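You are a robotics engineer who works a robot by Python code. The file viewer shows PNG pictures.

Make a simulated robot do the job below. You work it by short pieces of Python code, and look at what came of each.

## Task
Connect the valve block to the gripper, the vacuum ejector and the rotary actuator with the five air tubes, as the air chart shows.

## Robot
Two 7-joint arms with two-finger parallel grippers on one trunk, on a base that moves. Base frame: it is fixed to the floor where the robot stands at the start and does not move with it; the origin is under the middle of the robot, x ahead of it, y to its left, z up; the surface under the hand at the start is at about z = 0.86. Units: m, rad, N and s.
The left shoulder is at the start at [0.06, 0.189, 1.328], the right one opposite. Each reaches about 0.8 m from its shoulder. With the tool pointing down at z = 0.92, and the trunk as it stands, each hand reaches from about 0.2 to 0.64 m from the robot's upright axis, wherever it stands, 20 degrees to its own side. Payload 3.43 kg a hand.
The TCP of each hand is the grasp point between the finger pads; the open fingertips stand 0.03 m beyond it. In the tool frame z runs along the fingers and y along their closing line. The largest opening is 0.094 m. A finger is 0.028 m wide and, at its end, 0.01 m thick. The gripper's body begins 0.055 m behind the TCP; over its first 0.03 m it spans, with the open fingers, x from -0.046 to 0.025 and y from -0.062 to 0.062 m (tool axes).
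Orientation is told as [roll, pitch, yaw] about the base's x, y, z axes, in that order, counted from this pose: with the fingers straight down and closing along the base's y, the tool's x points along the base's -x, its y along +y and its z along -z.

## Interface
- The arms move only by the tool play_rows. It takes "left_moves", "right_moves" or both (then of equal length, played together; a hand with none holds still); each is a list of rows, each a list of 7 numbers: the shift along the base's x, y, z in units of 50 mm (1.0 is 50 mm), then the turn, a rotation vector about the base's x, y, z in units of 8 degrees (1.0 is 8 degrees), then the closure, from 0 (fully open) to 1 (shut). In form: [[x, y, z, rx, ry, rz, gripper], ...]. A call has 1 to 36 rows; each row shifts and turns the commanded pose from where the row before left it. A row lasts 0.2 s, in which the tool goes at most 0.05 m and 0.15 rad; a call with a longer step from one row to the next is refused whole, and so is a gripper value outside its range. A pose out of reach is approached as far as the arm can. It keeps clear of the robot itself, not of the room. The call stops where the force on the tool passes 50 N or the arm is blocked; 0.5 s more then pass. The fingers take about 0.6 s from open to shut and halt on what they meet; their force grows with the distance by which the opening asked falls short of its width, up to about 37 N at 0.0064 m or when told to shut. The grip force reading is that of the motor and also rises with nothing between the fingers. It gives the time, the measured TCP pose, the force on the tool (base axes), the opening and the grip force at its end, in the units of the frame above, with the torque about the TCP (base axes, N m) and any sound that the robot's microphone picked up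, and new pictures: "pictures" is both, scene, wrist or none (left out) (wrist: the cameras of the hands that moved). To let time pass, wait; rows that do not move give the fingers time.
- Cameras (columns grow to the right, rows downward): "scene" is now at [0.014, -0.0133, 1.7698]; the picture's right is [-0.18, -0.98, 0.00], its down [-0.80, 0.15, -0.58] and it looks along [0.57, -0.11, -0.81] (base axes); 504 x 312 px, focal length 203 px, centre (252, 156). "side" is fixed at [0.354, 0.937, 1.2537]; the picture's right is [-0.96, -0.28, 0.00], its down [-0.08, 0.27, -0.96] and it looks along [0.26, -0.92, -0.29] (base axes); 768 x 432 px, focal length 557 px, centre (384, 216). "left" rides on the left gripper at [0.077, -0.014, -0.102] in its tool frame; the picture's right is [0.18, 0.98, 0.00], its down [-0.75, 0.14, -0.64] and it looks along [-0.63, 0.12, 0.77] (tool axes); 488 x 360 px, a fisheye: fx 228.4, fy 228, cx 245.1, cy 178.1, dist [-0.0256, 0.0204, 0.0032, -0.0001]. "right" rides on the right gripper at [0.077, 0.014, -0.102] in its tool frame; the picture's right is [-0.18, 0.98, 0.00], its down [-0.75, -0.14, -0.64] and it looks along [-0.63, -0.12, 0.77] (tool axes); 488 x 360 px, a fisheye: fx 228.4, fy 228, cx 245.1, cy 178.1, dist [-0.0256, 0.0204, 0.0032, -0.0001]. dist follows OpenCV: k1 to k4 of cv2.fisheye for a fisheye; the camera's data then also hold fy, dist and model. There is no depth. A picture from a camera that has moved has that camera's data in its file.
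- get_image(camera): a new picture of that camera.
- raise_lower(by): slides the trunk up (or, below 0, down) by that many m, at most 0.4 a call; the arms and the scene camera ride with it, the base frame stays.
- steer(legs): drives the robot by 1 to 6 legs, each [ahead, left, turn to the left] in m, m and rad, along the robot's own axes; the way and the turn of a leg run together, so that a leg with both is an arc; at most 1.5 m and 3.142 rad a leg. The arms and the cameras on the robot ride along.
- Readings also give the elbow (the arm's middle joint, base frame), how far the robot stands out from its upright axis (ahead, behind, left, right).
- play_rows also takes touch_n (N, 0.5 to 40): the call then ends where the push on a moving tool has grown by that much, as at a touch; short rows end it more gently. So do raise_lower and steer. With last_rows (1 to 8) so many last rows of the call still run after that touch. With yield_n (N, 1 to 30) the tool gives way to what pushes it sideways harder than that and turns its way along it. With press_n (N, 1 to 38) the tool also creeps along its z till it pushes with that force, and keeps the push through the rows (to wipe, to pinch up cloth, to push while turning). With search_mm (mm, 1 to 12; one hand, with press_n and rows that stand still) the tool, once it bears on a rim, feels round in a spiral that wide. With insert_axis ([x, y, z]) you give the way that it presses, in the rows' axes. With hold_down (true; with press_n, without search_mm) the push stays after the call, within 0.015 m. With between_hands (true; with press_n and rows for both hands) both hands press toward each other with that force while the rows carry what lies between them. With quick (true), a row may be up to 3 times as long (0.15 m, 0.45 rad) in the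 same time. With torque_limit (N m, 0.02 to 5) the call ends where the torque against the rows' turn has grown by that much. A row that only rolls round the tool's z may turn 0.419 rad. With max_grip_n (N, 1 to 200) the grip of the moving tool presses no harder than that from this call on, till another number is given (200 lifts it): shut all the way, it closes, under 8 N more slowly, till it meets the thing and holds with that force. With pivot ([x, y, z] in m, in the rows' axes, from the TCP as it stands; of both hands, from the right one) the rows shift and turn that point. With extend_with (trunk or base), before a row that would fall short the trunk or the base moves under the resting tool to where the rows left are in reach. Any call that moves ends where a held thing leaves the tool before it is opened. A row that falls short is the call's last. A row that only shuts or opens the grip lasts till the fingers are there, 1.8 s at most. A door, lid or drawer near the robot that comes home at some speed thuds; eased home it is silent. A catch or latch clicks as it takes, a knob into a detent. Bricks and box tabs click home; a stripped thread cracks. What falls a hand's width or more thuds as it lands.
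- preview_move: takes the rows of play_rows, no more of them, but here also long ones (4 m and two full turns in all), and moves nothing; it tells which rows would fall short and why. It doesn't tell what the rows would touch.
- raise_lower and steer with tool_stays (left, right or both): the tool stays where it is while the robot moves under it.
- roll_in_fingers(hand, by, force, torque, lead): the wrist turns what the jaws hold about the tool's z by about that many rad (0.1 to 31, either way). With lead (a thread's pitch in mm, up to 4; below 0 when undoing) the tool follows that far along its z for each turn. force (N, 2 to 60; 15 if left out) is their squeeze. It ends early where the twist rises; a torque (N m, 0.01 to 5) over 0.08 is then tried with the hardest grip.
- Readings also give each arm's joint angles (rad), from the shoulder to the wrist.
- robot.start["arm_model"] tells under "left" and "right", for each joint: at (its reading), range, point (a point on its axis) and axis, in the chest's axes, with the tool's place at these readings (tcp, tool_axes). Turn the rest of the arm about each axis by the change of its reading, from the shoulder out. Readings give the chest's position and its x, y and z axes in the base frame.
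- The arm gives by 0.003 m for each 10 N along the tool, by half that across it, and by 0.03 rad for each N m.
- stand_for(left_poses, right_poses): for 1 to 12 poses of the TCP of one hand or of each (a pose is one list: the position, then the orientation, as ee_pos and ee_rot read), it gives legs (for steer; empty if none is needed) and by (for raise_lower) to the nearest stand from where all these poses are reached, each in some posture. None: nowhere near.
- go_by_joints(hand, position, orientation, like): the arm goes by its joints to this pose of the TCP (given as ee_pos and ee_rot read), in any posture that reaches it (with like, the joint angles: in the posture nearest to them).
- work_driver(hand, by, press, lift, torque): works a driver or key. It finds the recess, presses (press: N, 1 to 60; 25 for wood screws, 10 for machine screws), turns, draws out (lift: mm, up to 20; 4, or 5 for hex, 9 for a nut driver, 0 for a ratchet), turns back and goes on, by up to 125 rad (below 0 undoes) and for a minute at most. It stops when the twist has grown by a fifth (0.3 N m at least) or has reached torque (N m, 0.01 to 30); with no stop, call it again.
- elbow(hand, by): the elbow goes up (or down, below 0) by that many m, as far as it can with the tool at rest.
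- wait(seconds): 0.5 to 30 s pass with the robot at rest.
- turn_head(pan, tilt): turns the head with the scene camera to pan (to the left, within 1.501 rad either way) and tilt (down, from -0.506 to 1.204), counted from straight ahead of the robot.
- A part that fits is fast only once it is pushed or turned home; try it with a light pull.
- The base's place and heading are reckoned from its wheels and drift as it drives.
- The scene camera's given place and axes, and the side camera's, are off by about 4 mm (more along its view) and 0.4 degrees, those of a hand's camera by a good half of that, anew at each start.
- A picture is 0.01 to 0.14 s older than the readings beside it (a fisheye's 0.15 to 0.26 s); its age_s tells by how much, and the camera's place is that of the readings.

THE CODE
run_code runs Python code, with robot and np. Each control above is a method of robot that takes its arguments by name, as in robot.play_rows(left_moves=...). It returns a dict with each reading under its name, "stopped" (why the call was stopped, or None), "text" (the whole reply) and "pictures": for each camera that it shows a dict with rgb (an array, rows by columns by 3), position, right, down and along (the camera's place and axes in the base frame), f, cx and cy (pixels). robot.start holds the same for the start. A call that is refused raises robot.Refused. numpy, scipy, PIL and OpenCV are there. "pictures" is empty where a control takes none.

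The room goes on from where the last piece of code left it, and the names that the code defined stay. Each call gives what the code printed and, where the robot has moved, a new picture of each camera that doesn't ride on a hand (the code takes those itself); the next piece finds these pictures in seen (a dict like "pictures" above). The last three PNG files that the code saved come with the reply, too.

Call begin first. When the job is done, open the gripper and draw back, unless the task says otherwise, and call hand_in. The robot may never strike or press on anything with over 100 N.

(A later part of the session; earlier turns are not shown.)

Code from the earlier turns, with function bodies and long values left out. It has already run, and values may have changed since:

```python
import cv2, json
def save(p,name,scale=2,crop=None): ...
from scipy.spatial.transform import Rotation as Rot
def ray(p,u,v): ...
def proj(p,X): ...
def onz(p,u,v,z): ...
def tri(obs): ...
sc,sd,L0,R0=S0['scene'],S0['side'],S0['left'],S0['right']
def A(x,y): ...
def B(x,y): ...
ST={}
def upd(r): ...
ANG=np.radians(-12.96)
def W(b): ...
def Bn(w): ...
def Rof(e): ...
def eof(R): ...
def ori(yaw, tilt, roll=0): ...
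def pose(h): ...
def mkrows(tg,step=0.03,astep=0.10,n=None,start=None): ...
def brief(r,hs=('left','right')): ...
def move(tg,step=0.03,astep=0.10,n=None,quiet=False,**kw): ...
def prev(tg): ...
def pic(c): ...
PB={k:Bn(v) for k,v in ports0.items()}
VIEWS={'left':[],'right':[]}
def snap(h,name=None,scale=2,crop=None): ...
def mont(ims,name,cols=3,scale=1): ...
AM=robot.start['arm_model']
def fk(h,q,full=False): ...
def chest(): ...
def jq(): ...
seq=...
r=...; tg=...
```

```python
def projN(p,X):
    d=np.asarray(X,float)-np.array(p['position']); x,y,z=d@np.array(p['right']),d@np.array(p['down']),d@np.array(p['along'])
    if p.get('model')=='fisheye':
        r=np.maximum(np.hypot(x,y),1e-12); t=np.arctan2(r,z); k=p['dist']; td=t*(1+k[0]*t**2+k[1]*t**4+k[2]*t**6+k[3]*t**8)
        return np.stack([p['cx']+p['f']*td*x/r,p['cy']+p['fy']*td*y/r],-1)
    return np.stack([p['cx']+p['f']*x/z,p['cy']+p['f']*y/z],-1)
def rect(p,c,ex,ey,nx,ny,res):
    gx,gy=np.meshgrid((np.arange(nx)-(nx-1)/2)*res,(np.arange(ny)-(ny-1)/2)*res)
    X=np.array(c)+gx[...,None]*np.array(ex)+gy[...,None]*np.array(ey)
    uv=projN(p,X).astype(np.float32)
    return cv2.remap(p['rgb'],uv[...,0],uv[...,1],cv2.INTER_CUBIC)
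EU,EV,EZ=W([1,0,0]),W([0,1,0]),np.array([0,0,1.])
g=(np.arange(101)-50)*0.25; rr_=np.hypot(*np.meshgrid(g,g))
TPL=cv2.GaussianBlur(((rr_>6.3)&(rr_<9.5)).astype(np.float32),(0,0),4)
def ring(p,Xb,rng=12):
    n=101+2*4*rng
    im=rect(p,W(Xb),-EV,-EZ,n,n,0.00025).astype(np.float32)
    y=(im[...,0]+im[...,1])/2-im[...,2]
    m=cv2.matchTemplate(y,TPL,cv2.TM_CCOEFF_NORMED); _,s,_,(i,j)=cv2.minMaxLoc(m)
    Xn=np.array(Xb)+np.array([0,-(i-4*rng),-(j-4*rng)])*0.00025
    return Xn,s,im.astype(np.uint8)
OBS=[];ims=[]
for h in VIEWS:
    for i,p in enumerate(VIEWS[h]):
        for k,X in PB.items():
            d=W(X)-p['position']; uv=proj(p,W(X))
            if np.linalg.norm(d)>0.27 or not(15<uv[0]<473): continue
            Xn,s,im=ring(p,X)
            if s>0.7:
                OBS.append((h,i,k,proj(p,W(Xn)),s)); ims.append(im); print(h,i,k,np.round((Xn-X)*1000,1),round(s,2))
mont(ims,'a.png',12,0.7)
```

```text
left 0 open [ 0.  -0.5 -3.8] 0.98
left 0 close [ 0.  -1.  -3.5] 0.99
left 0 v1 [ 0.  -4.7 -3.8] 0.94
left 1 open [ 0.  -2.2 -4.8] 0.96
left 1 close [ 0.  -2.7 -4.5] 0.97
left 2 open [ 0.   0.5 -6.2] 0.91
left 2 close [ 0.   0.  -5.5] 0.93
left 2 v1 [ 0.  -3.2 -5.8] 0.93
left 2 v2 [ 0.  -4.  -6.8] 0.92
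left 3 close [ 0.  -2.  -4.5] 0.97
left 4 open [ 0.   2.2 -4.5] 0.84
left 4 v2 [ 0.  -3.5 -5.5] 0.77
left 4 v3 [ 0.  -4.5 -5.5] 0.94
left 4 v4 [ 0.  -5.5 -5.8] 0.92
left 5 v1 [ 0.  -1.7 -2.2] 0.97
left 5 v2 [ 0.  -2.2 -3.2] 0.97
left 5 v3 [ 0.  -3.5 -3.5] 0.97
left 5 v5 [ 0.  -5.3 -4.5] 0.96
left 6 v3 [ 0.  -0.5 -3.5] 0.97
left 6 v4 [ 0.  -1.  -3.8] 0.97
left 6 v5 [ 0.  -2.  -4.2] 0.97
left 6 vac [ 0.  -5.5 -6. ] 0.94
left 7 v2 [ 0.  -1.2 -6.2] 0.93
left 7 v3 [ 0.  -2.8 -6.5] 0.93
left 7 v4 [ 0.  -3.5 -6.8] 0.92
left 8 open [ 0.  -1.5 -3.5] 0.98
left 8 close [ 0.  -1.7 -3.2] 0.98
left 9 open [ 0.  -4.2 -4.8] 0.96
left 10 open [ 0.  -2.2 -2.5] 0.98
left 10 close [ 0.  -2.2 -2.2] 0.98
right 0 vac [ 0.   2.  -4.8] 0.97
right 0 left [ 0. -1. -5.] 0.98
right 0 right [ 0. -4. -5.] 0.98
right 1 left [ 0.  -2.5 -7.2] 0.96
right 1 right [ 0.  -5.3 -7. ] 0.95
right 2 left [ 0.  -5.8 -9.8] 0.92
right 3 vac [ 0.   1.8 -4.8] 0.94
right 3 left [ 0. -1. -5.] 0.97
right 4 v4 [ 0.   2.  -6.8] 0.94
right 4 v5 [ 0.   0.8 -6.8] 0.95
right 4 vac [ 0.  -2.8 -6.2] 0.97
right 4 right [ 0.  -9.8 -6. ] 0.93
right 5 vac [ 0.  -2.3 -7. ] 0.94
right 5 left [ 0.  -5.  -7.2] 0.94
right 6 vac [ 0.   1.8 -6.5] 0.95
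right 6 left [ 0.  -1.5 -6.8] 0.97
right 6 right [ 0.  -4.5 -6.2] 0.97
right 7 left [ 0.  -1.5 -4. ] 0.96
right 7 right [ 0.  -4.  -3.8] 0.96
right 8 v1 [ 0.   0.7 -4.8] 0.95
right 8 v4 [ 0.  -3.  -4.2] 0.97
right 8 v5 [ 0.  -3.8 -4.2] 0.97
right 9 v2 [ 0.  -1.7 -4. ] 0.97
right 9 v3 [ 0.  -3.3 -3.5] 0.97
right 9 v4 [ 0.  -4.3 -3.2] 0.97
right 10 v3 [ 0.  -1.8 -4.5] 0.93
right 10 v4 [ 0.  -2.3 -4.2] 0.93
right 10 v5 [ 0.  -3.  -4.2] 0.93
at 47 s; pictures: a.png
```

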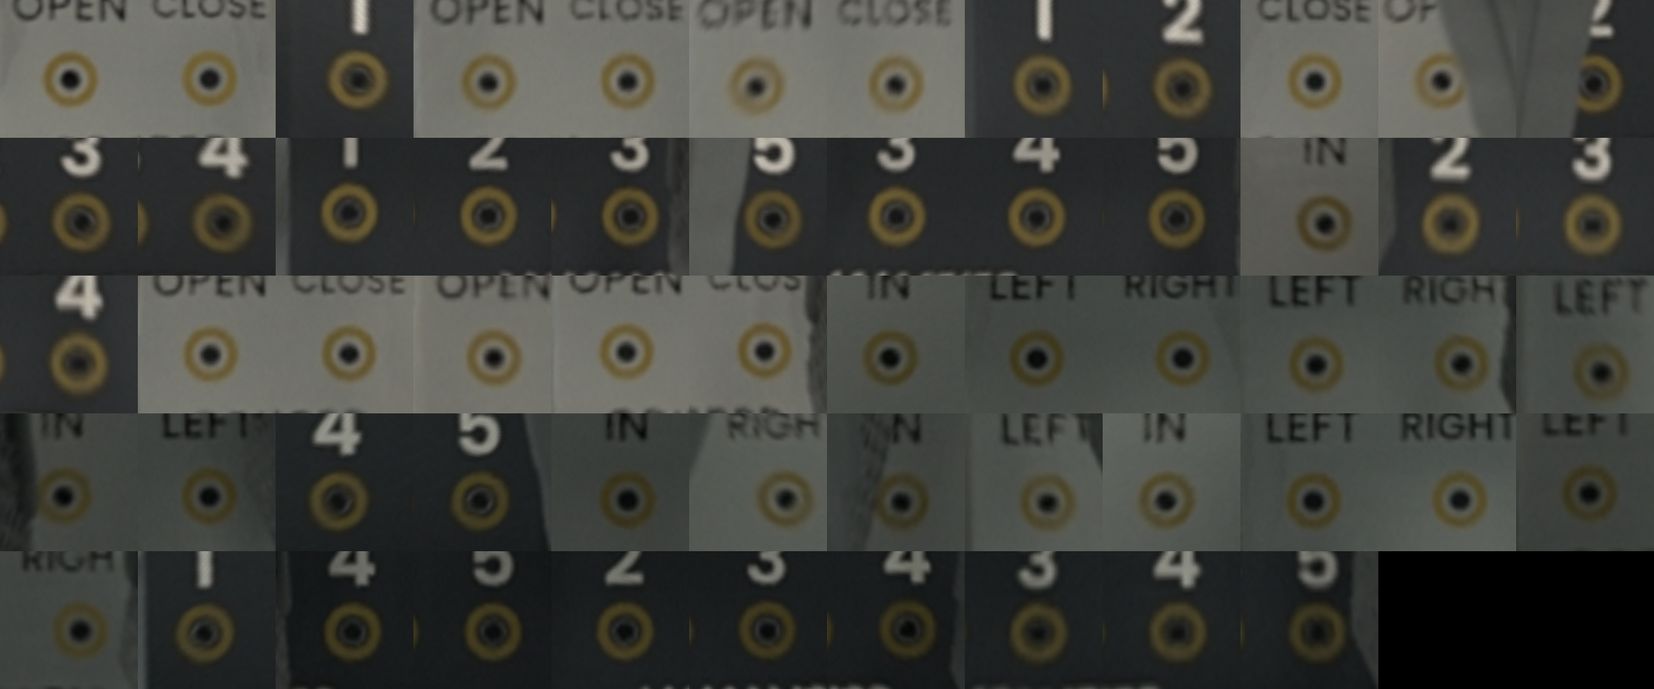

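```python
from scipy.optimize import least_squares
CAL={'left':np.zeros(6),'right':np.zeros(6)}
def corr(p,h,c=None):
    c=CAL[h] if c is None else c
    M=np.array([p['right'],p['down'],p['along']]).T
    M2=M@Rot.from_rotvec(c[3:]).as_matrix()
    q=dict(p); q['position']=np.array(p['position'])+M@c[:3]; q['right'],q['down'],q['along']=M2.T
    return q
keys=list(PB); OB=[o for o in OBS if o[4]>0.9]
def res(x,pr=True):
    c={'left':x[:6],'right':x[6:12]}; P=dict(zip(keys,x[12:].reshape(-1,3)))
    out=[(proj(corr(VIEWS[h][i],h,c[h]),W(P[k]))-uv)/0.7 for h,i,k,uv,s in OB]
    out=np.concatenate(out)
    if pr: out=np.r_[out,x[:3]/0.0025,x[3:6]/0.005,x[6:9]/0.0025,x[9:12]/0.005]
    return out
x0=np.r_[np.zeros(12),np.concatenate([PB[k] for k in keys])]
so=least_squares(res,x0,x_scale=0.001); x=so.x
sig=np.sqrt(np.diag(np.linalg.inv(so.jac.T@so.jac)))
print('rms px',np.std(res(x,False))*0.7); print(x[:12].reshape(2,6)*1000); print(sig[:12].reshape(2,6)*1000)
CAL={'left':x[:6].copy(),'right':x[6:12].copy()}
PF=dict(zip(keys,x[12:].reshape(-1,3)))
for k,s in zip(keys,sig[12:].reshape(-1,3)): print(k,PF[k],s*1000)
e=res(x,False).reshape(-1,2)*0.7
for h in VIEWS:
    for i in range(11):
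        m=[j for j,o in enumerate(OB) if o[0]==h and o[1]==i]
        if m: print(h,i,np.round(e[m].mean(0),2),len(m))
```

```text
rms px 0.5459231149114698
[[ 1.8477 -2.6441 -1.1802 -6.0349 -0.1156 -6.4188]
 [ 1.6821 -1.1403 -0.4352  2.6326  1.6176  5.9432]]
[[1.1481 1.3224 0.8922 3.7968 3.5265 2.0982]
 [1.1112 1.2888 0.8791 3.7417 3.5007 2.2033]]
open [0.7709 0.5014 0.9032] [1.3045 0.9764 1.4947]
close [0.772  0.4494 0.9023] [1.4745 0.9558 1.6315]
v1 [0.7707 0.297  0.903 ] [1.024  0.9695 1.2711]
v2 [0.7697 0.2612 0.9041] [1.8182 0.9511 1.6207]
v3 [0.77   0.2255 0.9037] [1.1311 0.9571 1.3776]
v4 [0.7705 0.1895 0.903 ] [0.9772 0.9571 1.2646]
v5 [0.7696 0.1532 0.9039] [1.1362 0.9644 1.3144]
vac [0.7697 0.0402 0.9038] [0.9449 0.9928 1.2408]
left [ 0.7695 -0.0784  0.9041] [1.216  0.9396 1.4251]
right [ 0.7691 -0.1303  0.9044] [1.4183 1.037  1.4699]
left 0 [-0.76  0.4 ] 3
left 1 [0.88 0.5 ] 2
left 2 [-0.26  0.47] 4
left 3 [-0.44  0.62] 1
left 4 [-0.52  0.5 ] 2
left 5 [ 0.81 -0.46] 4
left 6 [-0.53 -0.32] 4
left 7 [0.13 0.55] 3
left 8 [-0.2  -0.52] 2
left 9 [0.61 0.44] 1
left 10 [ 0.57 -1.41] 2
right 0 [-0.62 -0.12] 3
right 1 [-0.16  0.43] 2
right 2 [-0.18  0.47] 1
right 3 [-0.6  -0.16] 2
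right 4 [0.19 0.93] 4
right 5 [ 0.59 -0.15] 2
right 6 [ 0.49 -0.29] 3
right 7 [ 0.62 -0.53] 2
right 8 [ 0.29 -0.25] 3
right 9 [-0.32 -0.46] 3
right 10 [-0.26  0.01] 3
at 47 s; pictures: none, as the robot has not moved
```

```python
PORT={k:np.array([0.7700,v[1],0.9036]) for k,v in PF.items()}
GR={'left':0.55,'right':0.55}
r=move({'left':(W([0.66,0.49,1.0]),ori(0,8)),'right':(W([0.63,-0.02,1.0]),ori(0,8))}); jq()
r=upd(robot.elbow(hand='right',by=-0.06)); jq()
tg={'left':(W([0.683,0.515,0.96]),ori(93,12)),'right':(W([0.622,-0.025,0.96]),ori(-85,12))}
t=prev(tg); print(t)
if 'every row' in t:
    r=move(tg,astep=0.13); jq(); r=upd(robot.wait(seconds=0.5))
    pl=snap('left','l.png',2); pr=snap('right','r.png',2)
```

```text
left b [0.6565 0.4876 0.9993] rpy [ 0.1 -8.  -0.3] F [-1.3  0.1 -0.4] w 0.0428 gf 0.1
right b [ 0.6285 -0.0204  0.9987] rpy [ 0.3 -7.6  0. ] F [0.2 0.9 0. ] w 0.042 gf 0.1
  stopped: None | ["left joints allow a turn about the tool's z of: [2.618, -3.316]", "right joints allow a turn about the tool's z of: [3.142, -2.967]"]
  q [0.272, 0.414, 0.949, 1.157, 0.079, 0.487, -0.344] [0.058, 0.867, -0.098, 2.072, 0.075, 0.168, -0.131] chest z 1.2579
  q [0.274, 0.367, 0.935, 1.18, 0.073, 0.525, -0.339] [0.056, 0.754, 0.012, 2.023, 0.047, 0.218, -0.101] chest z 1.2379
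every row is in reach
left b [0.6855 0.5161 0.9599] rpy [  0.4 -12.   93.2] F [-0.1  0.1  0.9] w 0.0428 gf 0.0
right b [ 0.6229 -0.0263  0.9604] rpy [ -0.3 -12.5 -85. ] F [ 0.3  0.4 -0.4] w 0.042 gf 0.0
  stopped: None | ["left joints allow a turn about the tool's z of: [4.712, -1.396]", "right joints allow a turn about the tool's z of: [1.047, -5.061]"]
  q [0.206, 0.656, 0.867, 0.873, -0.312, 0.742, 1.655] [-0.047, 0.742, 0.316, 1.735, -0.579, 0.403, 2.072] chest z 1.2377
at 54 s; pictures: scene, side, l.png, r.png
```

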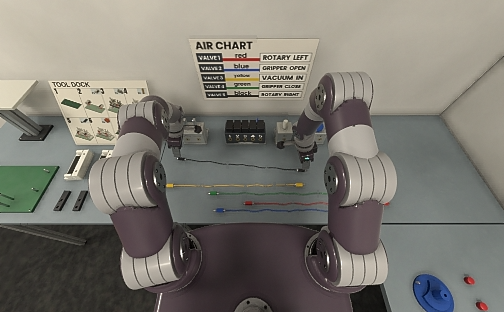

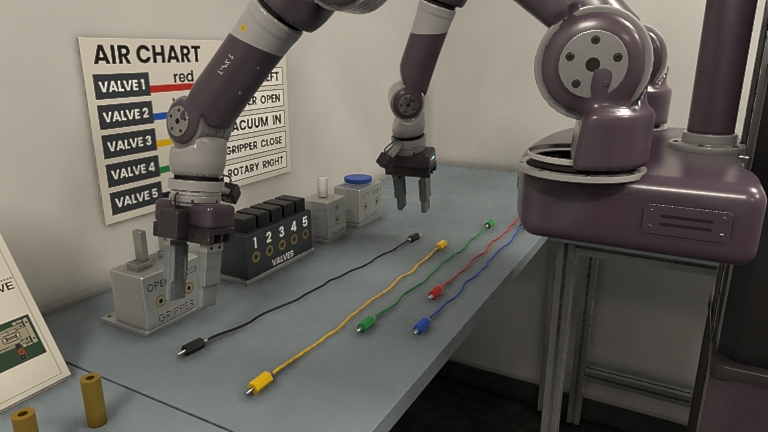

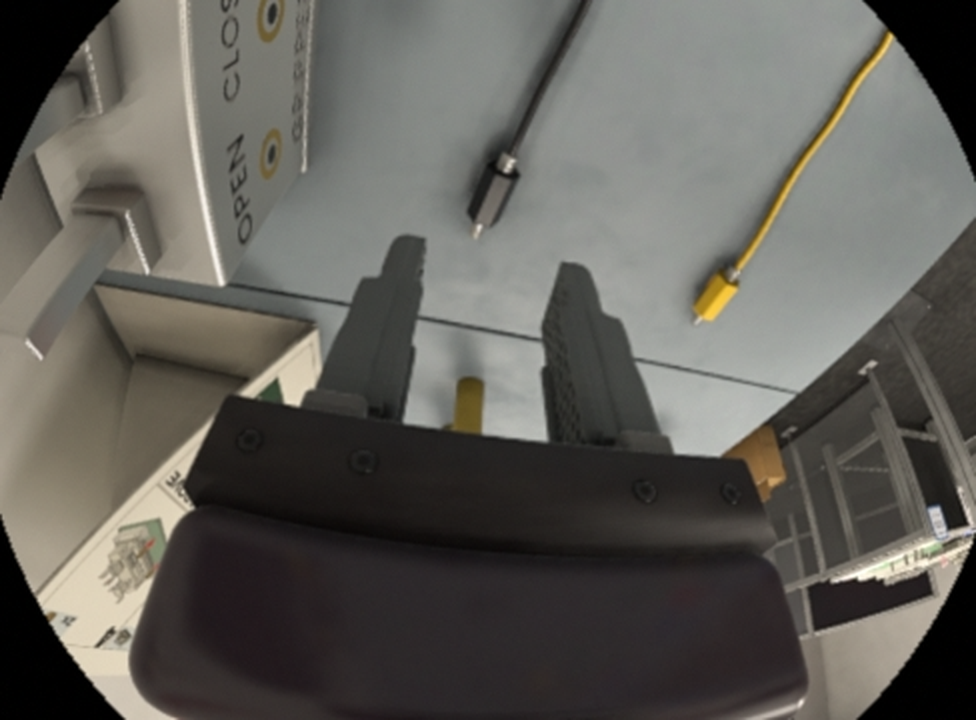

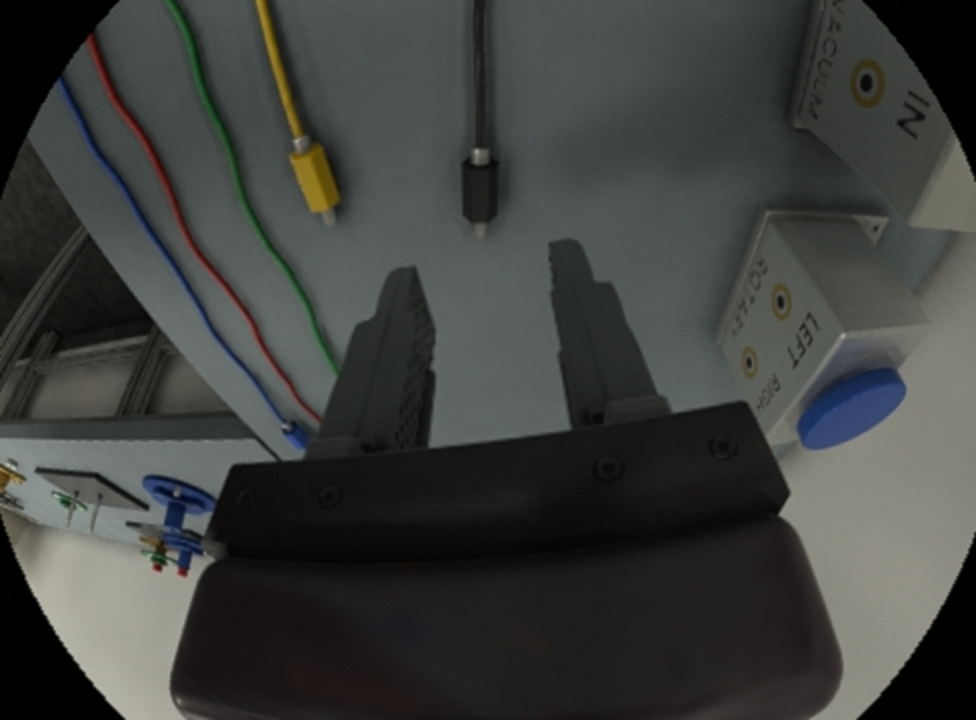

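```python
def top(p,h,c,z=0.867,nu=200,nv=400,res=0.00025,gain=1.0,grid=0.01):
    # picture: up=+u, left=+v
    im=rect(corr(p,h) if h else p,W([c[0],c[1],z]),-EV,-EU,nv,nu,res)
    im=np.clip(im.astype(float)*gain,0,255).astype(np.uint8).copy()
    for k in range(-60,61):
        u=(round(c[0]/grid)+k)*grid; y=int(round((nu-1)/2-(u-c[0])/res))
        if 0<=y<nu:
            cv2.line(im,(0,y),(8,y),(255,0,0),1); cv2.putText(im,'%d'%round(u*1000),(10,y+4),0,0.35,(255,0,0),1)
        v=(round(c[1]/grid)+k)*grid; x=int(round((nv-1)/2-(v-c[1])/res))
        if 0<=x<nv:
            cv2.line(im,(x,0),(x,8),(255,0,0),1); cv2.putText(im,'%d'%round(v*1000),(x-12,20),0,0.35,(255,0,0),1)
            for j in range(-60,61):
                y=int(round((nu-1)/2-((round(c[0]/grid)+j)*grid-c[0])/res))
                if 0<=y<nu: im[y,x]=(255,0,0)
    return im
ims=[top(VIEWS['left'][i],'left',(0.685,0.525)) for i in(0,1,8,9,10,11)]+[top(VIEWS['right'][i],'right',(0.623,-0.03),gain=1.5) for i in(2,7,11)]
mont(ims,'a.png',3,1.5)
```

```text
at 54 s; pictures: a.png
```

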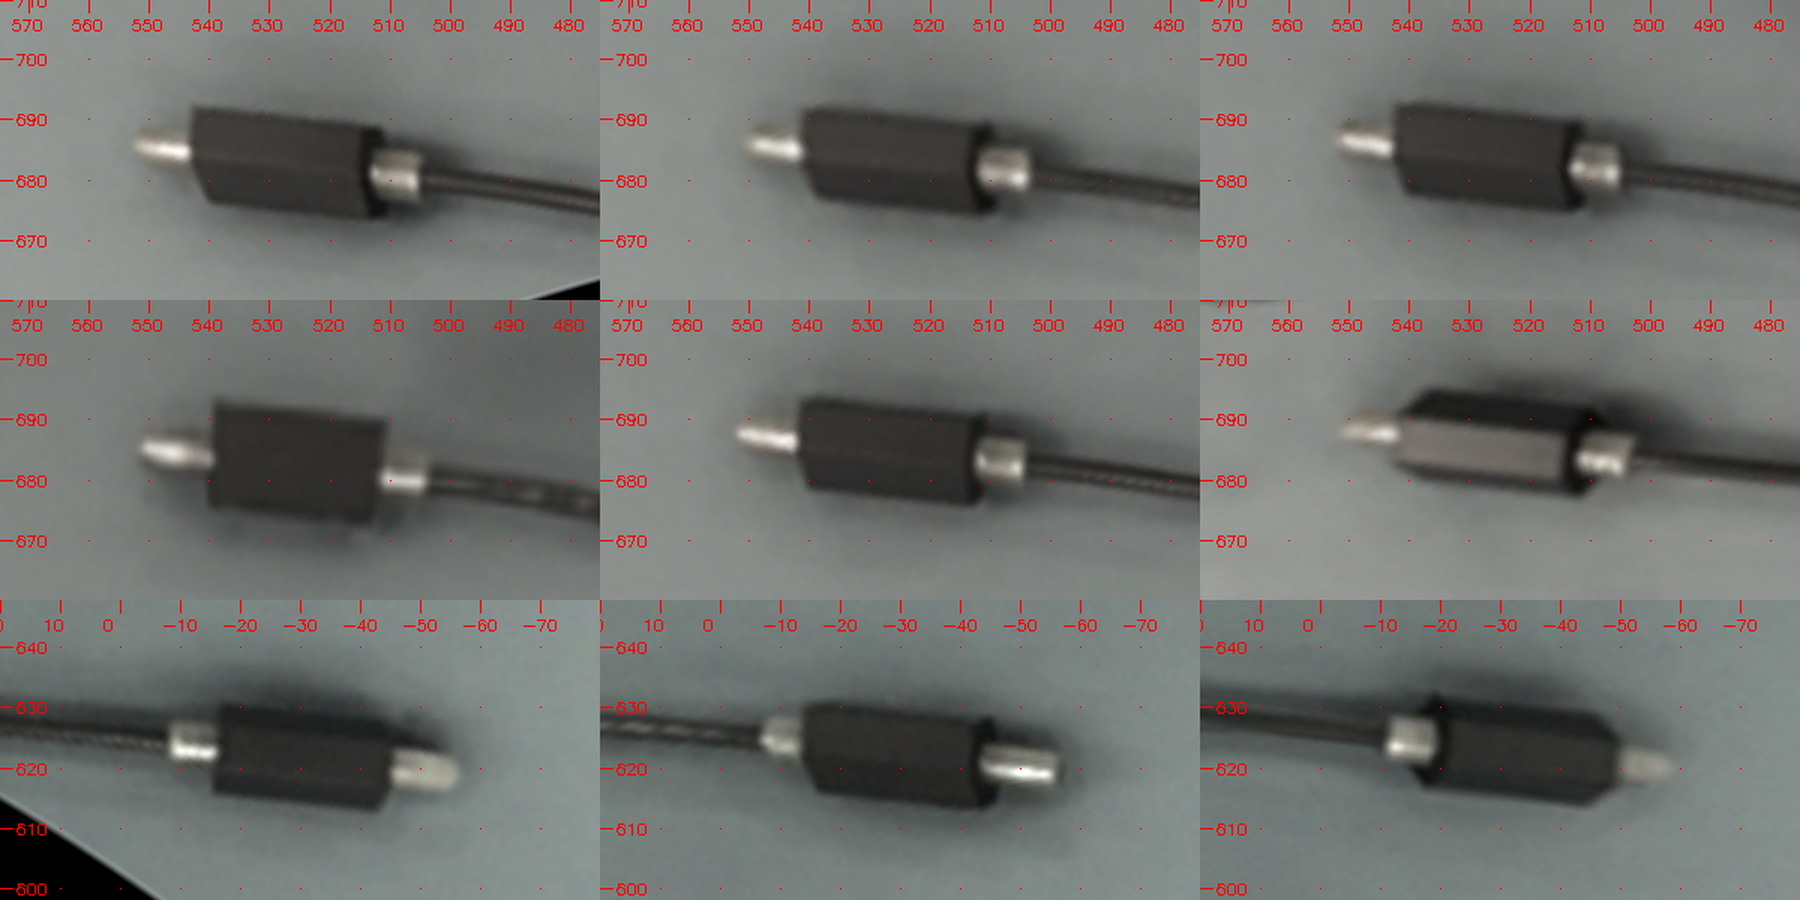

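```python
def bt(obs):
    X,e=tri(obs); return Bn(X),e
print('jaw top',bt([(sc,*A(153,95)),(sd,*B(177,240))]),bt([(sc,*A(199,97)),(sd,*B(250,217))]))
print('silencer top',bt([(sc,*A(654,122)),(sd,*B(728,80))]))
print('coil top',bt([(sc,*A(360,145)),(sd,*B(487,207))]))
TILT=11
def tcp_for(tipb,R): return W(tipb)-0.03*R[:,2]
def grasp_pose(c,yaw,ztip,back=0.005):
    R=ori(yaw,TILT); d=np.array([np.cos(np.radians(yaw)),np.sin(np.radians(yaw))])
    t=np.array(c)-back*d
    return tcp_for([t[0],t[1],ztip],R),R
GR={'left':0.6,'right':0.6}
PL={'left':((0.686,0.527),83.7),'right':((0.6235,-0.0315),-95.5)}
tg={h:grasp_pose(*PL[h],0.882) for h in PL}
print(prev(tg)); r=move(tg,step=0.015); r=move(tg); jq(); r=upd(robot.wait(seconds=0.5))
pl=snap('left'); pr=snap('right')
mont([top(pl,'left',PL['left'][0],z=0.865,nu=300),top(pr,'right',PL['right'][0],z=0.865,nu=300,gain=1.5)],'a.png',2,2)
mont([pl,pr],'b.png',2,2)
```

```text
jaw top (array([0.812 , 0.4953, 1.0052]), [array([-0.1, -0.2]), array([0.6, 0.6])]) (array([0.8111, 0.4531, 1.0054]), [array([-0.1, -0.2]), array([0.6, 0.6])])
silencer top (array([0.8077, 0.0429, 0.9959]), [array([-0.1, -0.3]), array([0.6, 0.6])])
coil top (array([0.7887, 0.3094, 0.9751]), [array([-0.1, -0.4]), array([1. , 0.9])])
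every row is in reach
left b [0.6851 0.5173 0.9126] rpy [ -0.1 -11.1  83.8] F [-0.9 -1.1  1.5] w 0.0378 gf 0.0
right b [ 0.625  -0.0196  0.9106] rpy [ -0.1 -11.  -95.6] F [ 0.  -0.6 -1.2] w 0.0379 gf 0.1
  stopped: None | ["left joints allow a turn about the tool's z of: [4.538, -1.571]", "right joints allow a turn about the tool's z of: [0.873, -5.236]"]
left b [0.6856 0.5153 0.9115] rpy [  0.  -10.9  83.4] F [ 0.6  0.5 -0.2] w 0.0378 gf 0.0
right b [ 0.6249 -0.0205  0.9111] rpy [ -0.1 -11.  -95.6] F [ 0.1 -0.4  0. ] w 0.0379 gf 0.1
  stopped: None | ["left joints allow a turn about the tool's z of: [4.538, -1.571]", "right joints allow a turn about the tool's z of: [0.873, -5.236]"]
  q [0.218, 0.763, 0.881, 0.845, -0.318, 0.611, 1.496] [-0.045, 0.874, 0.351, 1.614, -0.541, 0.377, 2.225] chest z 1.2377
at 57 s; pictures: scene, side, a.png, b.png
```

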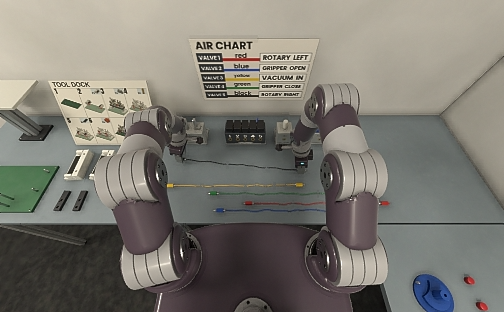

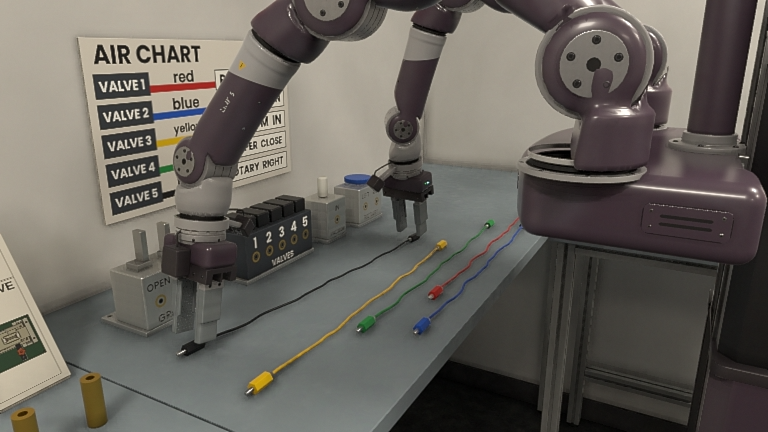

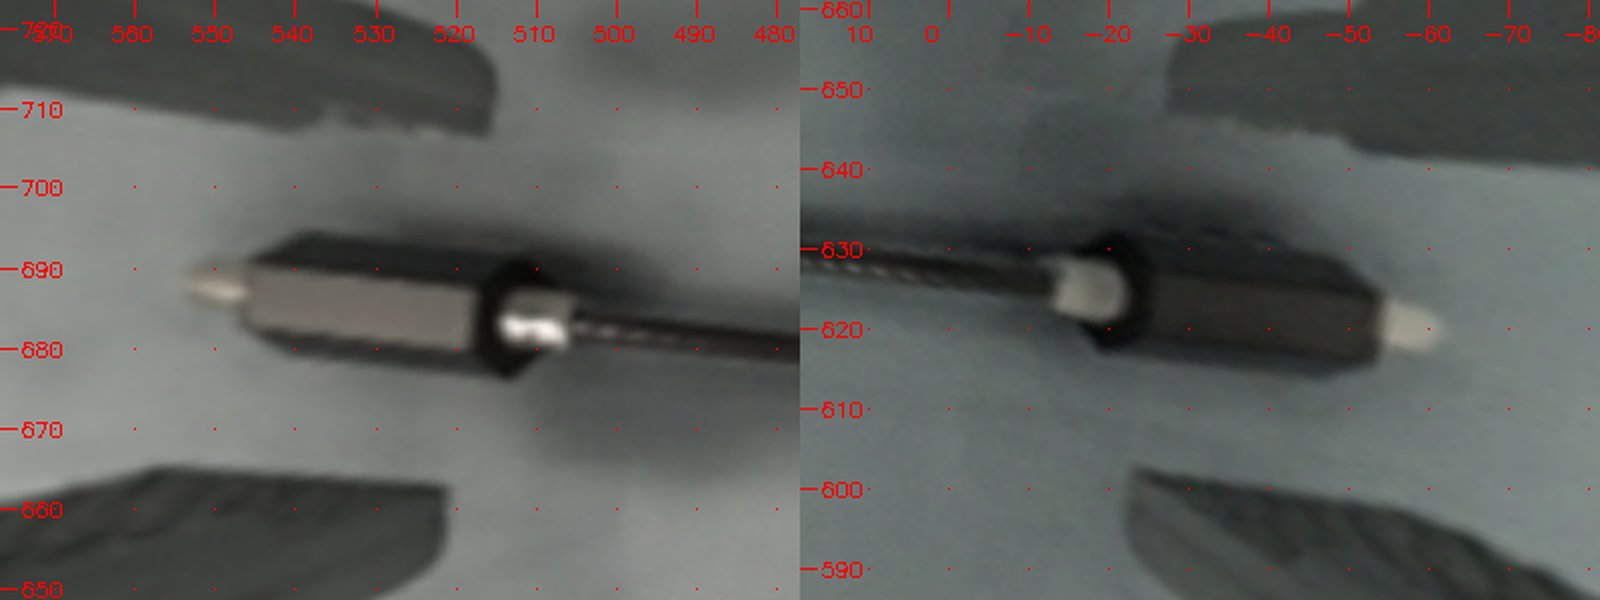

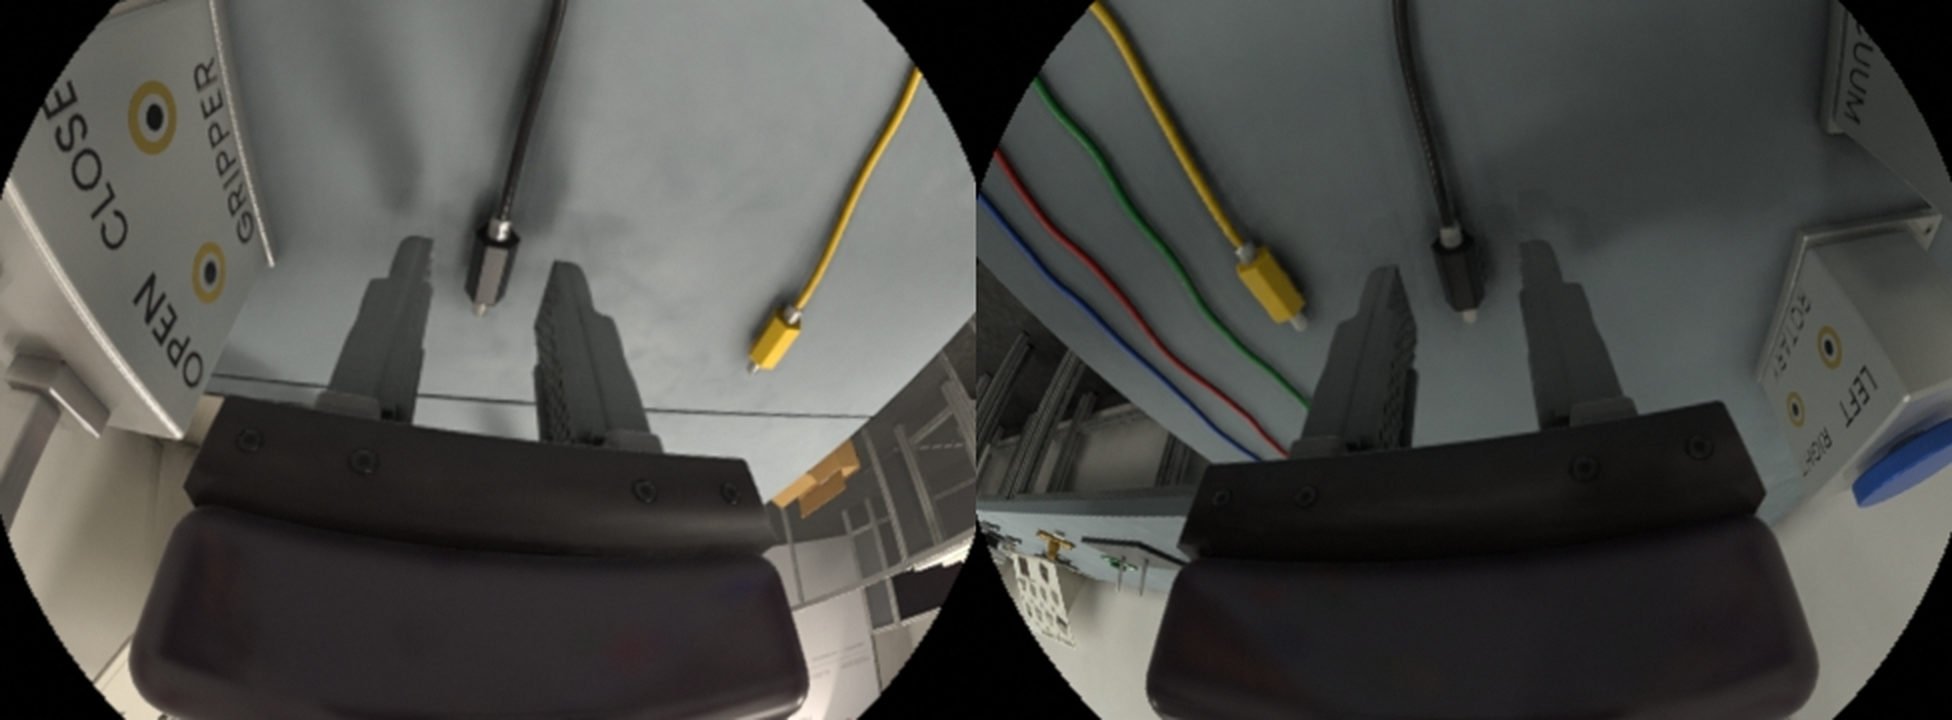

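```python
def tipz(h):
    p,R=pose(h); return (p+0.03*R[:,2])[2]
for h in PL:
    r=move({h:grasp_pose(*PL[h],0.856)},step=0.002,touch_n=3); print(tipz(h))
    r=upd(robot.wait(seconds=0.5)); print(r[h+'_mean force'],tipz(h))
```

```text
left b [0.6836 0.5169 0.8918] rpy [  0.  -10.9  83.9] F [0.5 0.2 1. ] w 0.0378 gf 0.3
  stopped: stopped in row 11 (left hand): the force on the tool changed by as much as was asked; the commanded pose now lies on the row's line, as far along as the tool got | ["left joints allow a turn about the tool's z of: [4.538, -1.571]", "stopped in row 11 (left hand): the force on the tool changed by as much as was asked; the commanded pose now lies on the row's line, as far along as the tool got"]
0.862339872946482
[-0.03, -0.26, 0.56] 0.862339872946482
right b [ 0.6248 -0.0197  0.8911] rpy [ -0.1 -11.  -95.6] F [-0.2  0.5 -0.4] w 0.0379 gf 0.1
  stopped: stopped in row 12 (right hand): the force on the tool changed by as much as was asked; the commanded pose now lies on the row's line, as far along as the tool got | ["right joints allow a turn about the tool's z of: [0.873, -5.236]", "stopped in row 12 (right hand): the force on the tool changed by as much as was asked; the commanded pose now lies on the row's line, as far along as the tool got"]
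0.8616512781172276
[0.08, -0.24, 0.51] 0.8620512781172276
at 63 s; pictures: scene, side
```

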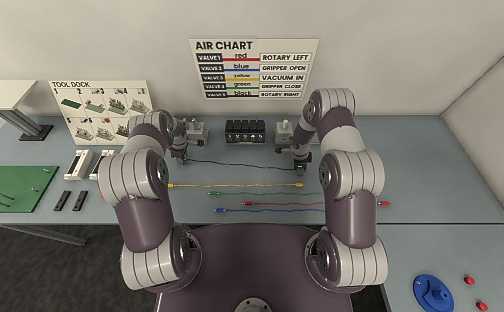

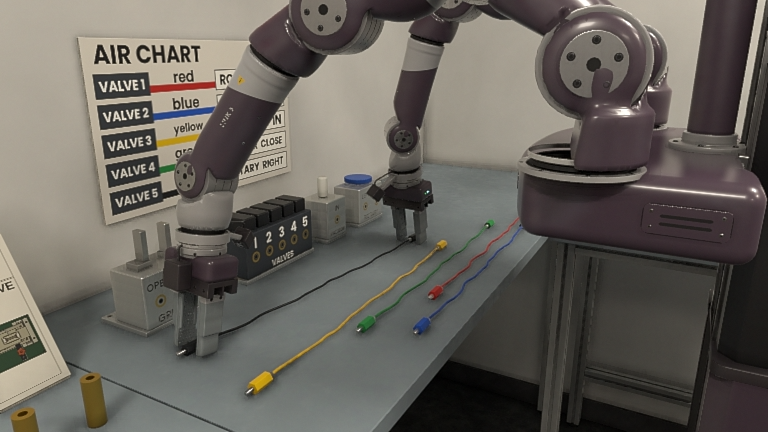

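```python
def rel(d,n=1,**kw):
    rows={h+'_moves':[[*map(float,W(v)/n/0.05),0,0,0,GR[h]]]*n for h,v in d.items()}
    r=upd(robot.play_rows(**rows,**kw)); brief(r,d.keys()); return r
def grip(d,n=1,**kw):
    GR.update(d); return rel({h:[0,0,0] for h in d},n,**kw)
def brief(r,hs=('left','right')):
    for h in hs:
        e=np.degrees(r[h+'_ee_rot']); e[2]-=np.degrees(ANG)
        print(h,'b',Bn(r[h+'_ee_pos']),'rpy',np.round(e,1),'F',np.round(Bn(r.get(h+'_mean force',r[h+'_force'])),1),'w',r[h+'_grip_width'],'gf',r[h+'_gripper_force'])
    ex=[l for l in r['text'].split('\n') if not l.startswith(('clock','left_','right_','trunk travel','robot x','stands out','chest','head pan','left joints allow','right joints allow'))]
    if ex: print('   |',ex)
    elif r['stopped']: print('   stopped',r['stopped'])
r=rel({'left':[0.001,0,0.0008],'right':[0,0,0.0008]})
r=upd(robot.wait(seconds=0.5)); brief(r)
p0={h:snap(h) for h in PL}
grip({'left':0.75,'right':0.75})
r=grip({'left':1.0,'right':1.0}); r=upd(robot.wait(seconds=0.5)); brief(r)
p1={h:snap(h) for h in PL}
def cr(p,g=1.0): return np.clip(p['rgb'][90:210,185:305].astype(float)*g,0,255).astype(np.uint8)
mont([cr(p0['left']),cr(p1['left']),cr(p0['right'],1.5),cr(p1['right'],1.5)],'a.png',4,4)
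```

```text
left b [0.6838 0.5173 0.8929] rpy [  0.  -10.9  83.9] F [-0.5 -0.8  0.3] w 0.0378 gf 0.0
right b [ 0.6255 -0.0211  0.8915] rpy [ -0.1 -11.  -95.6] F [-0.2  0.4  0.3] w 0.0379 gf 0.0
left b [0.6837 0.5173 0.8928] rpy [  0.  -10.9  83.9] F [-0.  -0.2 -0.4] w 0.0378 gf 0.1
right b [ 0.6254 -0.0211  0.8915] rpy [ -0.1 -11.  -95.6] F [-0.4  0.3 -0.5] w 0.0379 gf 0.1
left b [0.6849 0.5166 0.8932] rpy [  0.1 -10.9  83.9] F [-0.2  0.1  0. ] w 0.0237 gf 0.1
right b [ 0.6256 -0.0211  0.892 ] rpy [ -0.1 -11.1 -95.6] F [ 0.1  0.  -0.2] w 0.0231 gf 0.1
left b [0.685  0.517  0.8931] rpy [  0.1 -10.9  83.9] F [-0.  0.  0.] w 0.0145 gf 36.5
right b [ 0.6264 -0.0196  0.8929] rpy [ -0.1 -11.1 -95.6] F [-0.5  0.3  0.3] w 0.0146 gf 37.1
left b [0.685  0.517  0.8931] rpy [  0.1 -10.9  83.9] F [0.4 0.1 0.1] w 0.0145 gf 36.9
right b [ 0.6264 -0.0196  0.8929] rpy [ -0.1 -11.1 -95.6] F [-0.1 -0.1  0.4] w 0.0146 gf 37.6
at 66 s; pictures: scene, side, a.png
```

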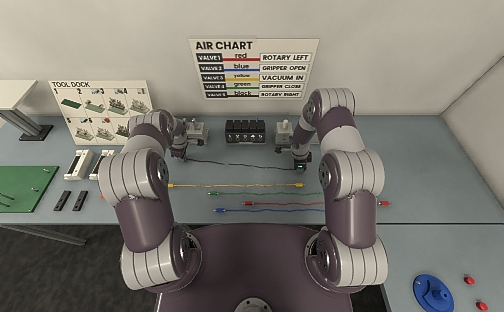

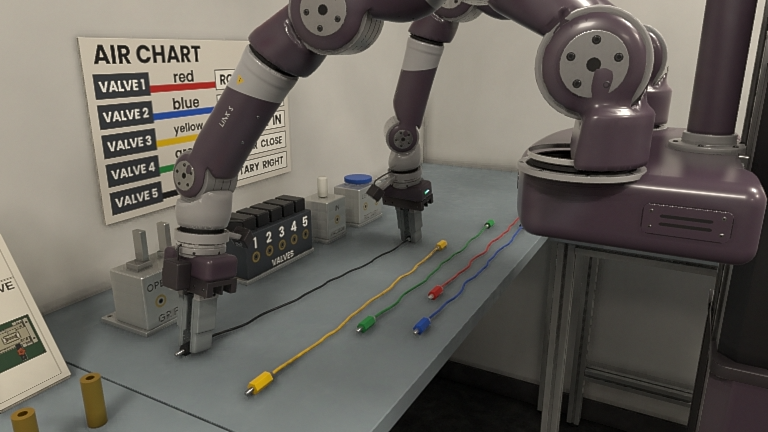

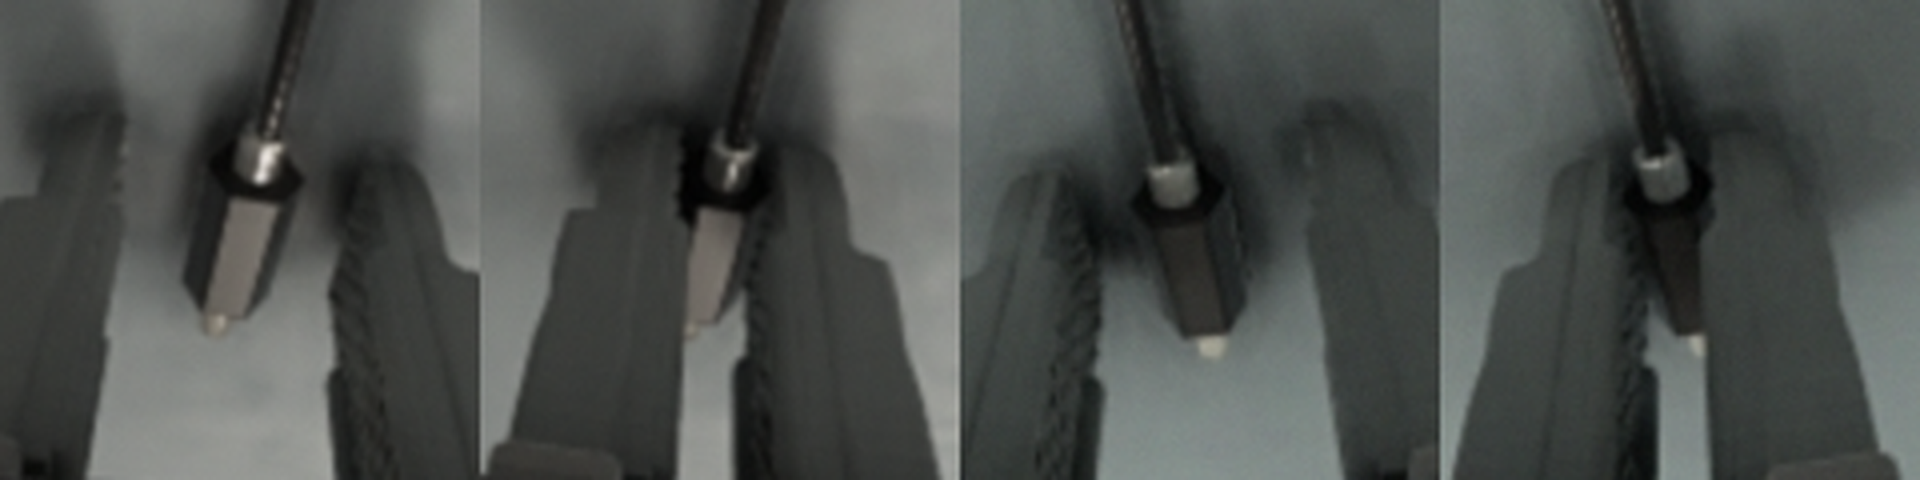

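```python
TIP={}
def record(h,c):
    p,R=pose(h); f=np.cross(R[:,1],[0,0,1.]); f/=np.linalg.norm(f)
    a=(W([c[0],c[1],0.867])-p)@f+0.026
    tip=p+a*f; tip[2]=0.867
    TIP[h]=(R.T@(tip-p),R.T@f); print(h,'tip ahead',round(a,4),'below',round(p[2]-0.867,4),TIP[h])
record('left',(0.686,0.5275)); record('right',(0.6235,-0.032))
def tipnow(h):
    p,R=pose(h); return Bn(p+R@TIP[h][0]),Bn(R@TIP[h][1])
rel({'left':[-0.005,-0.015,0.03],'right':[0,0.005,0.03]},3)
tg={'left':(W([0.66,0.40,1.0]),ori(50,TILT)),'right':(W([0.65,-0.05,1.0]),ori(-50,TILT))}
print(prev(tg)); move(tg,step=0.015,astep=0.07); jq()
tg={'left':(W([0.66,0.22,1.02]),ori(0,TILT)),'right':(W([0.66,-0.07,1.02]),ori(0,TILT))}
t=prev(tg); print(t)
if 'every row' in t: move(tg,step=0.015,astep=0.07); jq()
r=upd(robot.wait(seconds=0.5))
mont([snap('left'),snap('right')],'b.png',2,2)
```

```text
left tip ahead 0.0366 below 0.0261 (array([-0.031 , -0.0001,  0.0325]), array([-0.982 , -0.    ,  0.1889]))
right tip ahead 0.0386 below 0.0259 (array([-0.0329,  0.0001,  0.0328]), array([-0.9814,  0.    ,  0.1918]))
left b [0.6795 0.5007 0.9241] rpy [  0.1 -10.9  83.9] F [-0.4 -0.2  0. ] w 0.0145 gf 37.2
right b [ 0.6247 -0.0165  0.9233] rpy [ -0.1 -11.1 -95.6] F [ 0.7 -0.   0.3] w 0.0146 gf 37.3
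every row is in reach
left b [0.66   0.4008 0.9971] rpy [  0. -11.  50.] F [-0.2 -0.2 -1.4] w 0.0145 gf 37.3
right b [ 0.6491 -0.0495  0.9996] rpy [ -0.2 -10.7 -50.1] F [ 0.3  0.2 -0.5] w 0.0146 gf 36.6
  q [-0.017, 0.344, 0.981, 1.194, -0.302, 0.518, 1.145] [0.047, 0.712, 0.209, 1.798, -0.449, 0.325, 1.244] chest z 1.2463
every row is in reach
left b [0.6594 0.2198 1.0205] rpy [ -0.1 -10.8   0.2] F [-0.6  0.1  0. ] w 0.0145 gf 37.1
right b [ 0.6615 -0.0704  1.0215] rpy [  0.6 -11.3   0.2] F [ 0.3 -0.1  0. ] w 0.0146 gf 36.8
  q [-0.384, 0.4, 0.869, 1.203, -0.148, 0.496, 0.513] [0.18, 0.731, 0.108, 1.854, 0.173, 0.258, -0.347] chest z 1.2534
at 74 s; pictures: scene, side, b.png
```

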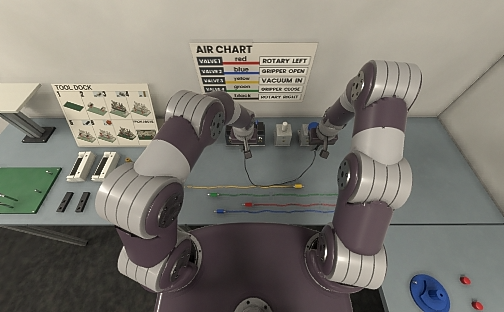

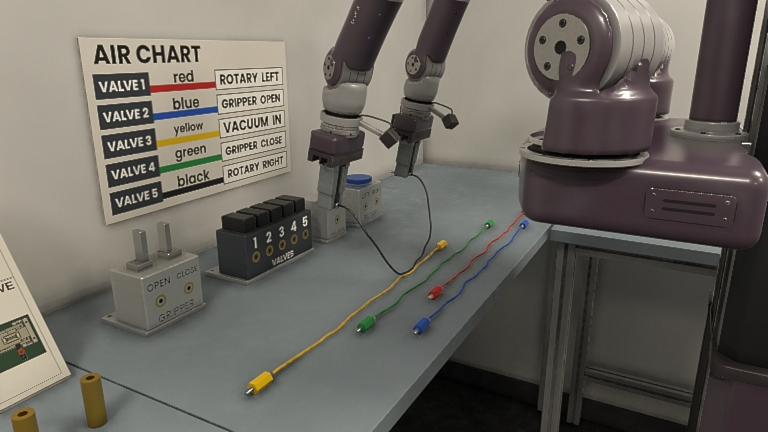

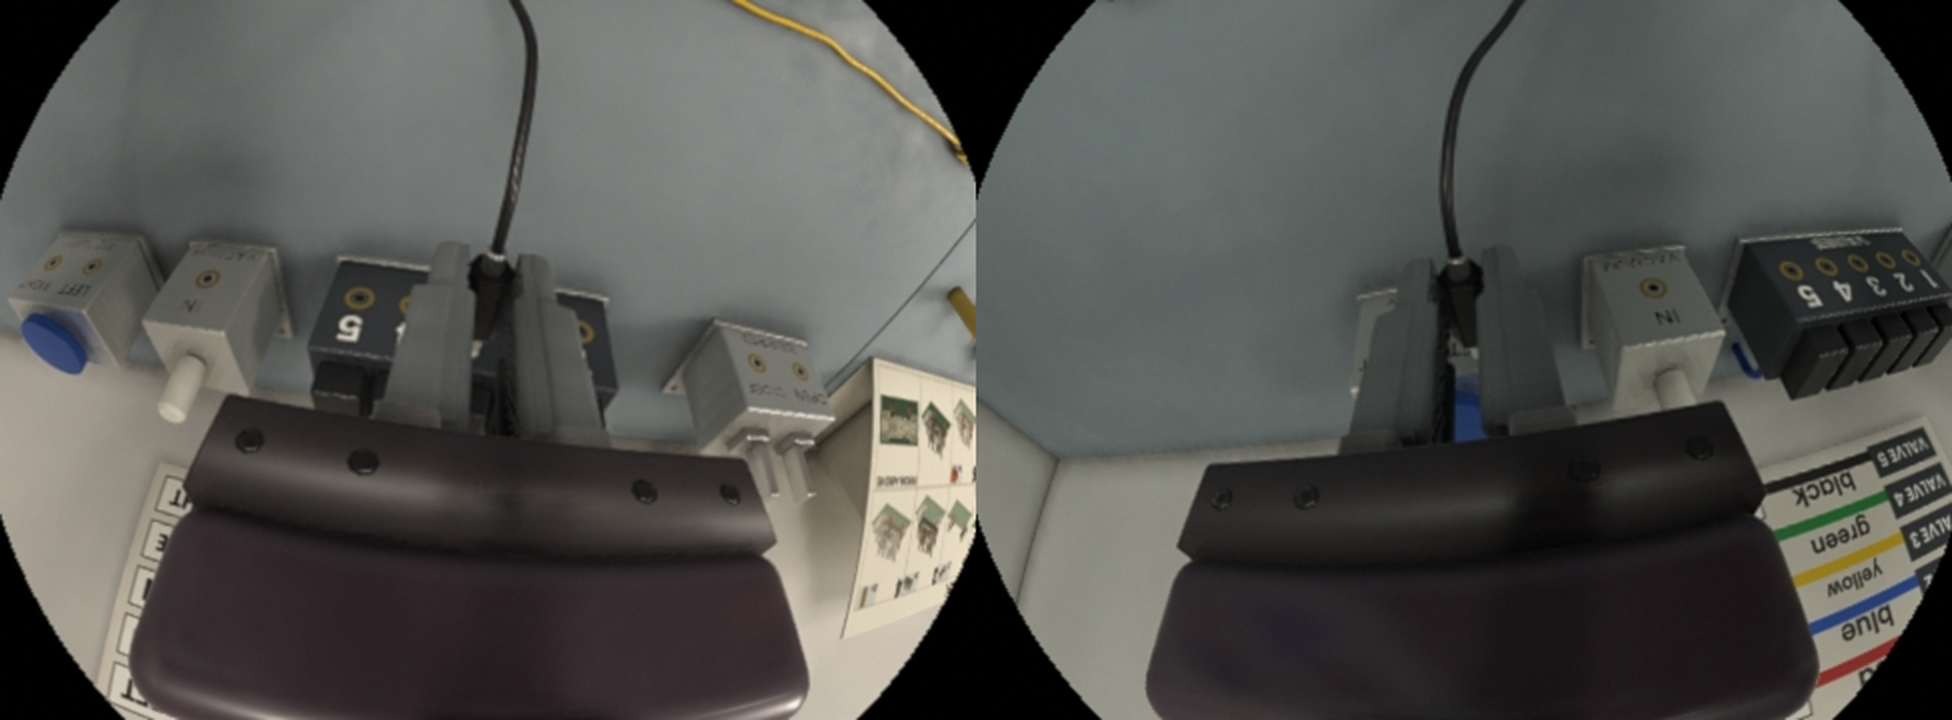

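```python
ZP=0.9045
def port_pose(h,k,gap,dv=0,dz=0,R=None):
    R=ori(0,TILT) if R is None else R
    t=np.array([PORT[k][0]-gap,PORT[k][1]+dv,ZP+dz])
    return W(t)-R@TIP[h][0],R
AS={'left':'v5','right':'right'}
tg={h:port_pose(h,AS[h],0.03,0,0.15) for h in AS}
print(prev(tg)); move(tg,step=0.015); robot.wait(seconds=0.5)
s1=pic('side')
tg={h:port_pose(h,AS[h],0.02) for h in AS}
t=prev(tg); print(t)
if 'every row' in t: move(tg,step=0.012); jq()
r=upd(robot.wait(seconds=0.5))
for h in AS: print(tipnow(h))
pp={h:snap(h) for h in AS}
mont([pp['left'],pp['right']],'b.png',2,2); save(s1,'a.png',1)
```

```text
every row is in reach
left b [0.7043 0.1532 1.0829] rpy [ -0.2 -10.9   0.2] F [ 0.2 -0.8 -0.4] w 0.0145 gf 36.8
right b [ 0.7013 -0.1295  1.0781] rpy [ -0.1 -11.1  -0.2] F [-0.5  0.5 -0.7] w 0.0146 gf 37.2
every row is in reach
left b [0.7127 0.1529 0.9297] rpy [  0.5 -11.    0.1] F [0.2 0.5 0.5] w 0.0145 gf 36.9
right b [ 0.7096 -0.1298  0.931 ] rpy [ -0.3 -10.7   0.2] F [-0.4 -0.6  0.3] w 0.0146 gf 37.1
  q [-0.471, 0.963, 0.653, 0.791, -0.173, 0.571, 0.613] [0.281, 1.1, 0.103, 1.461, 0.171, 0.298, -0.445] chest z 1.2617
(array([0.7494, 0.1532, 0.9037]), array([1.    , 0.0037, 0.002 ]))
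(array([ 0.748 , -0.1298,  0.9049]), array([ 1.    ,  0.0026, -0.006 ]))
at 81 s; pictures: scene, side, b.png, a.png
```

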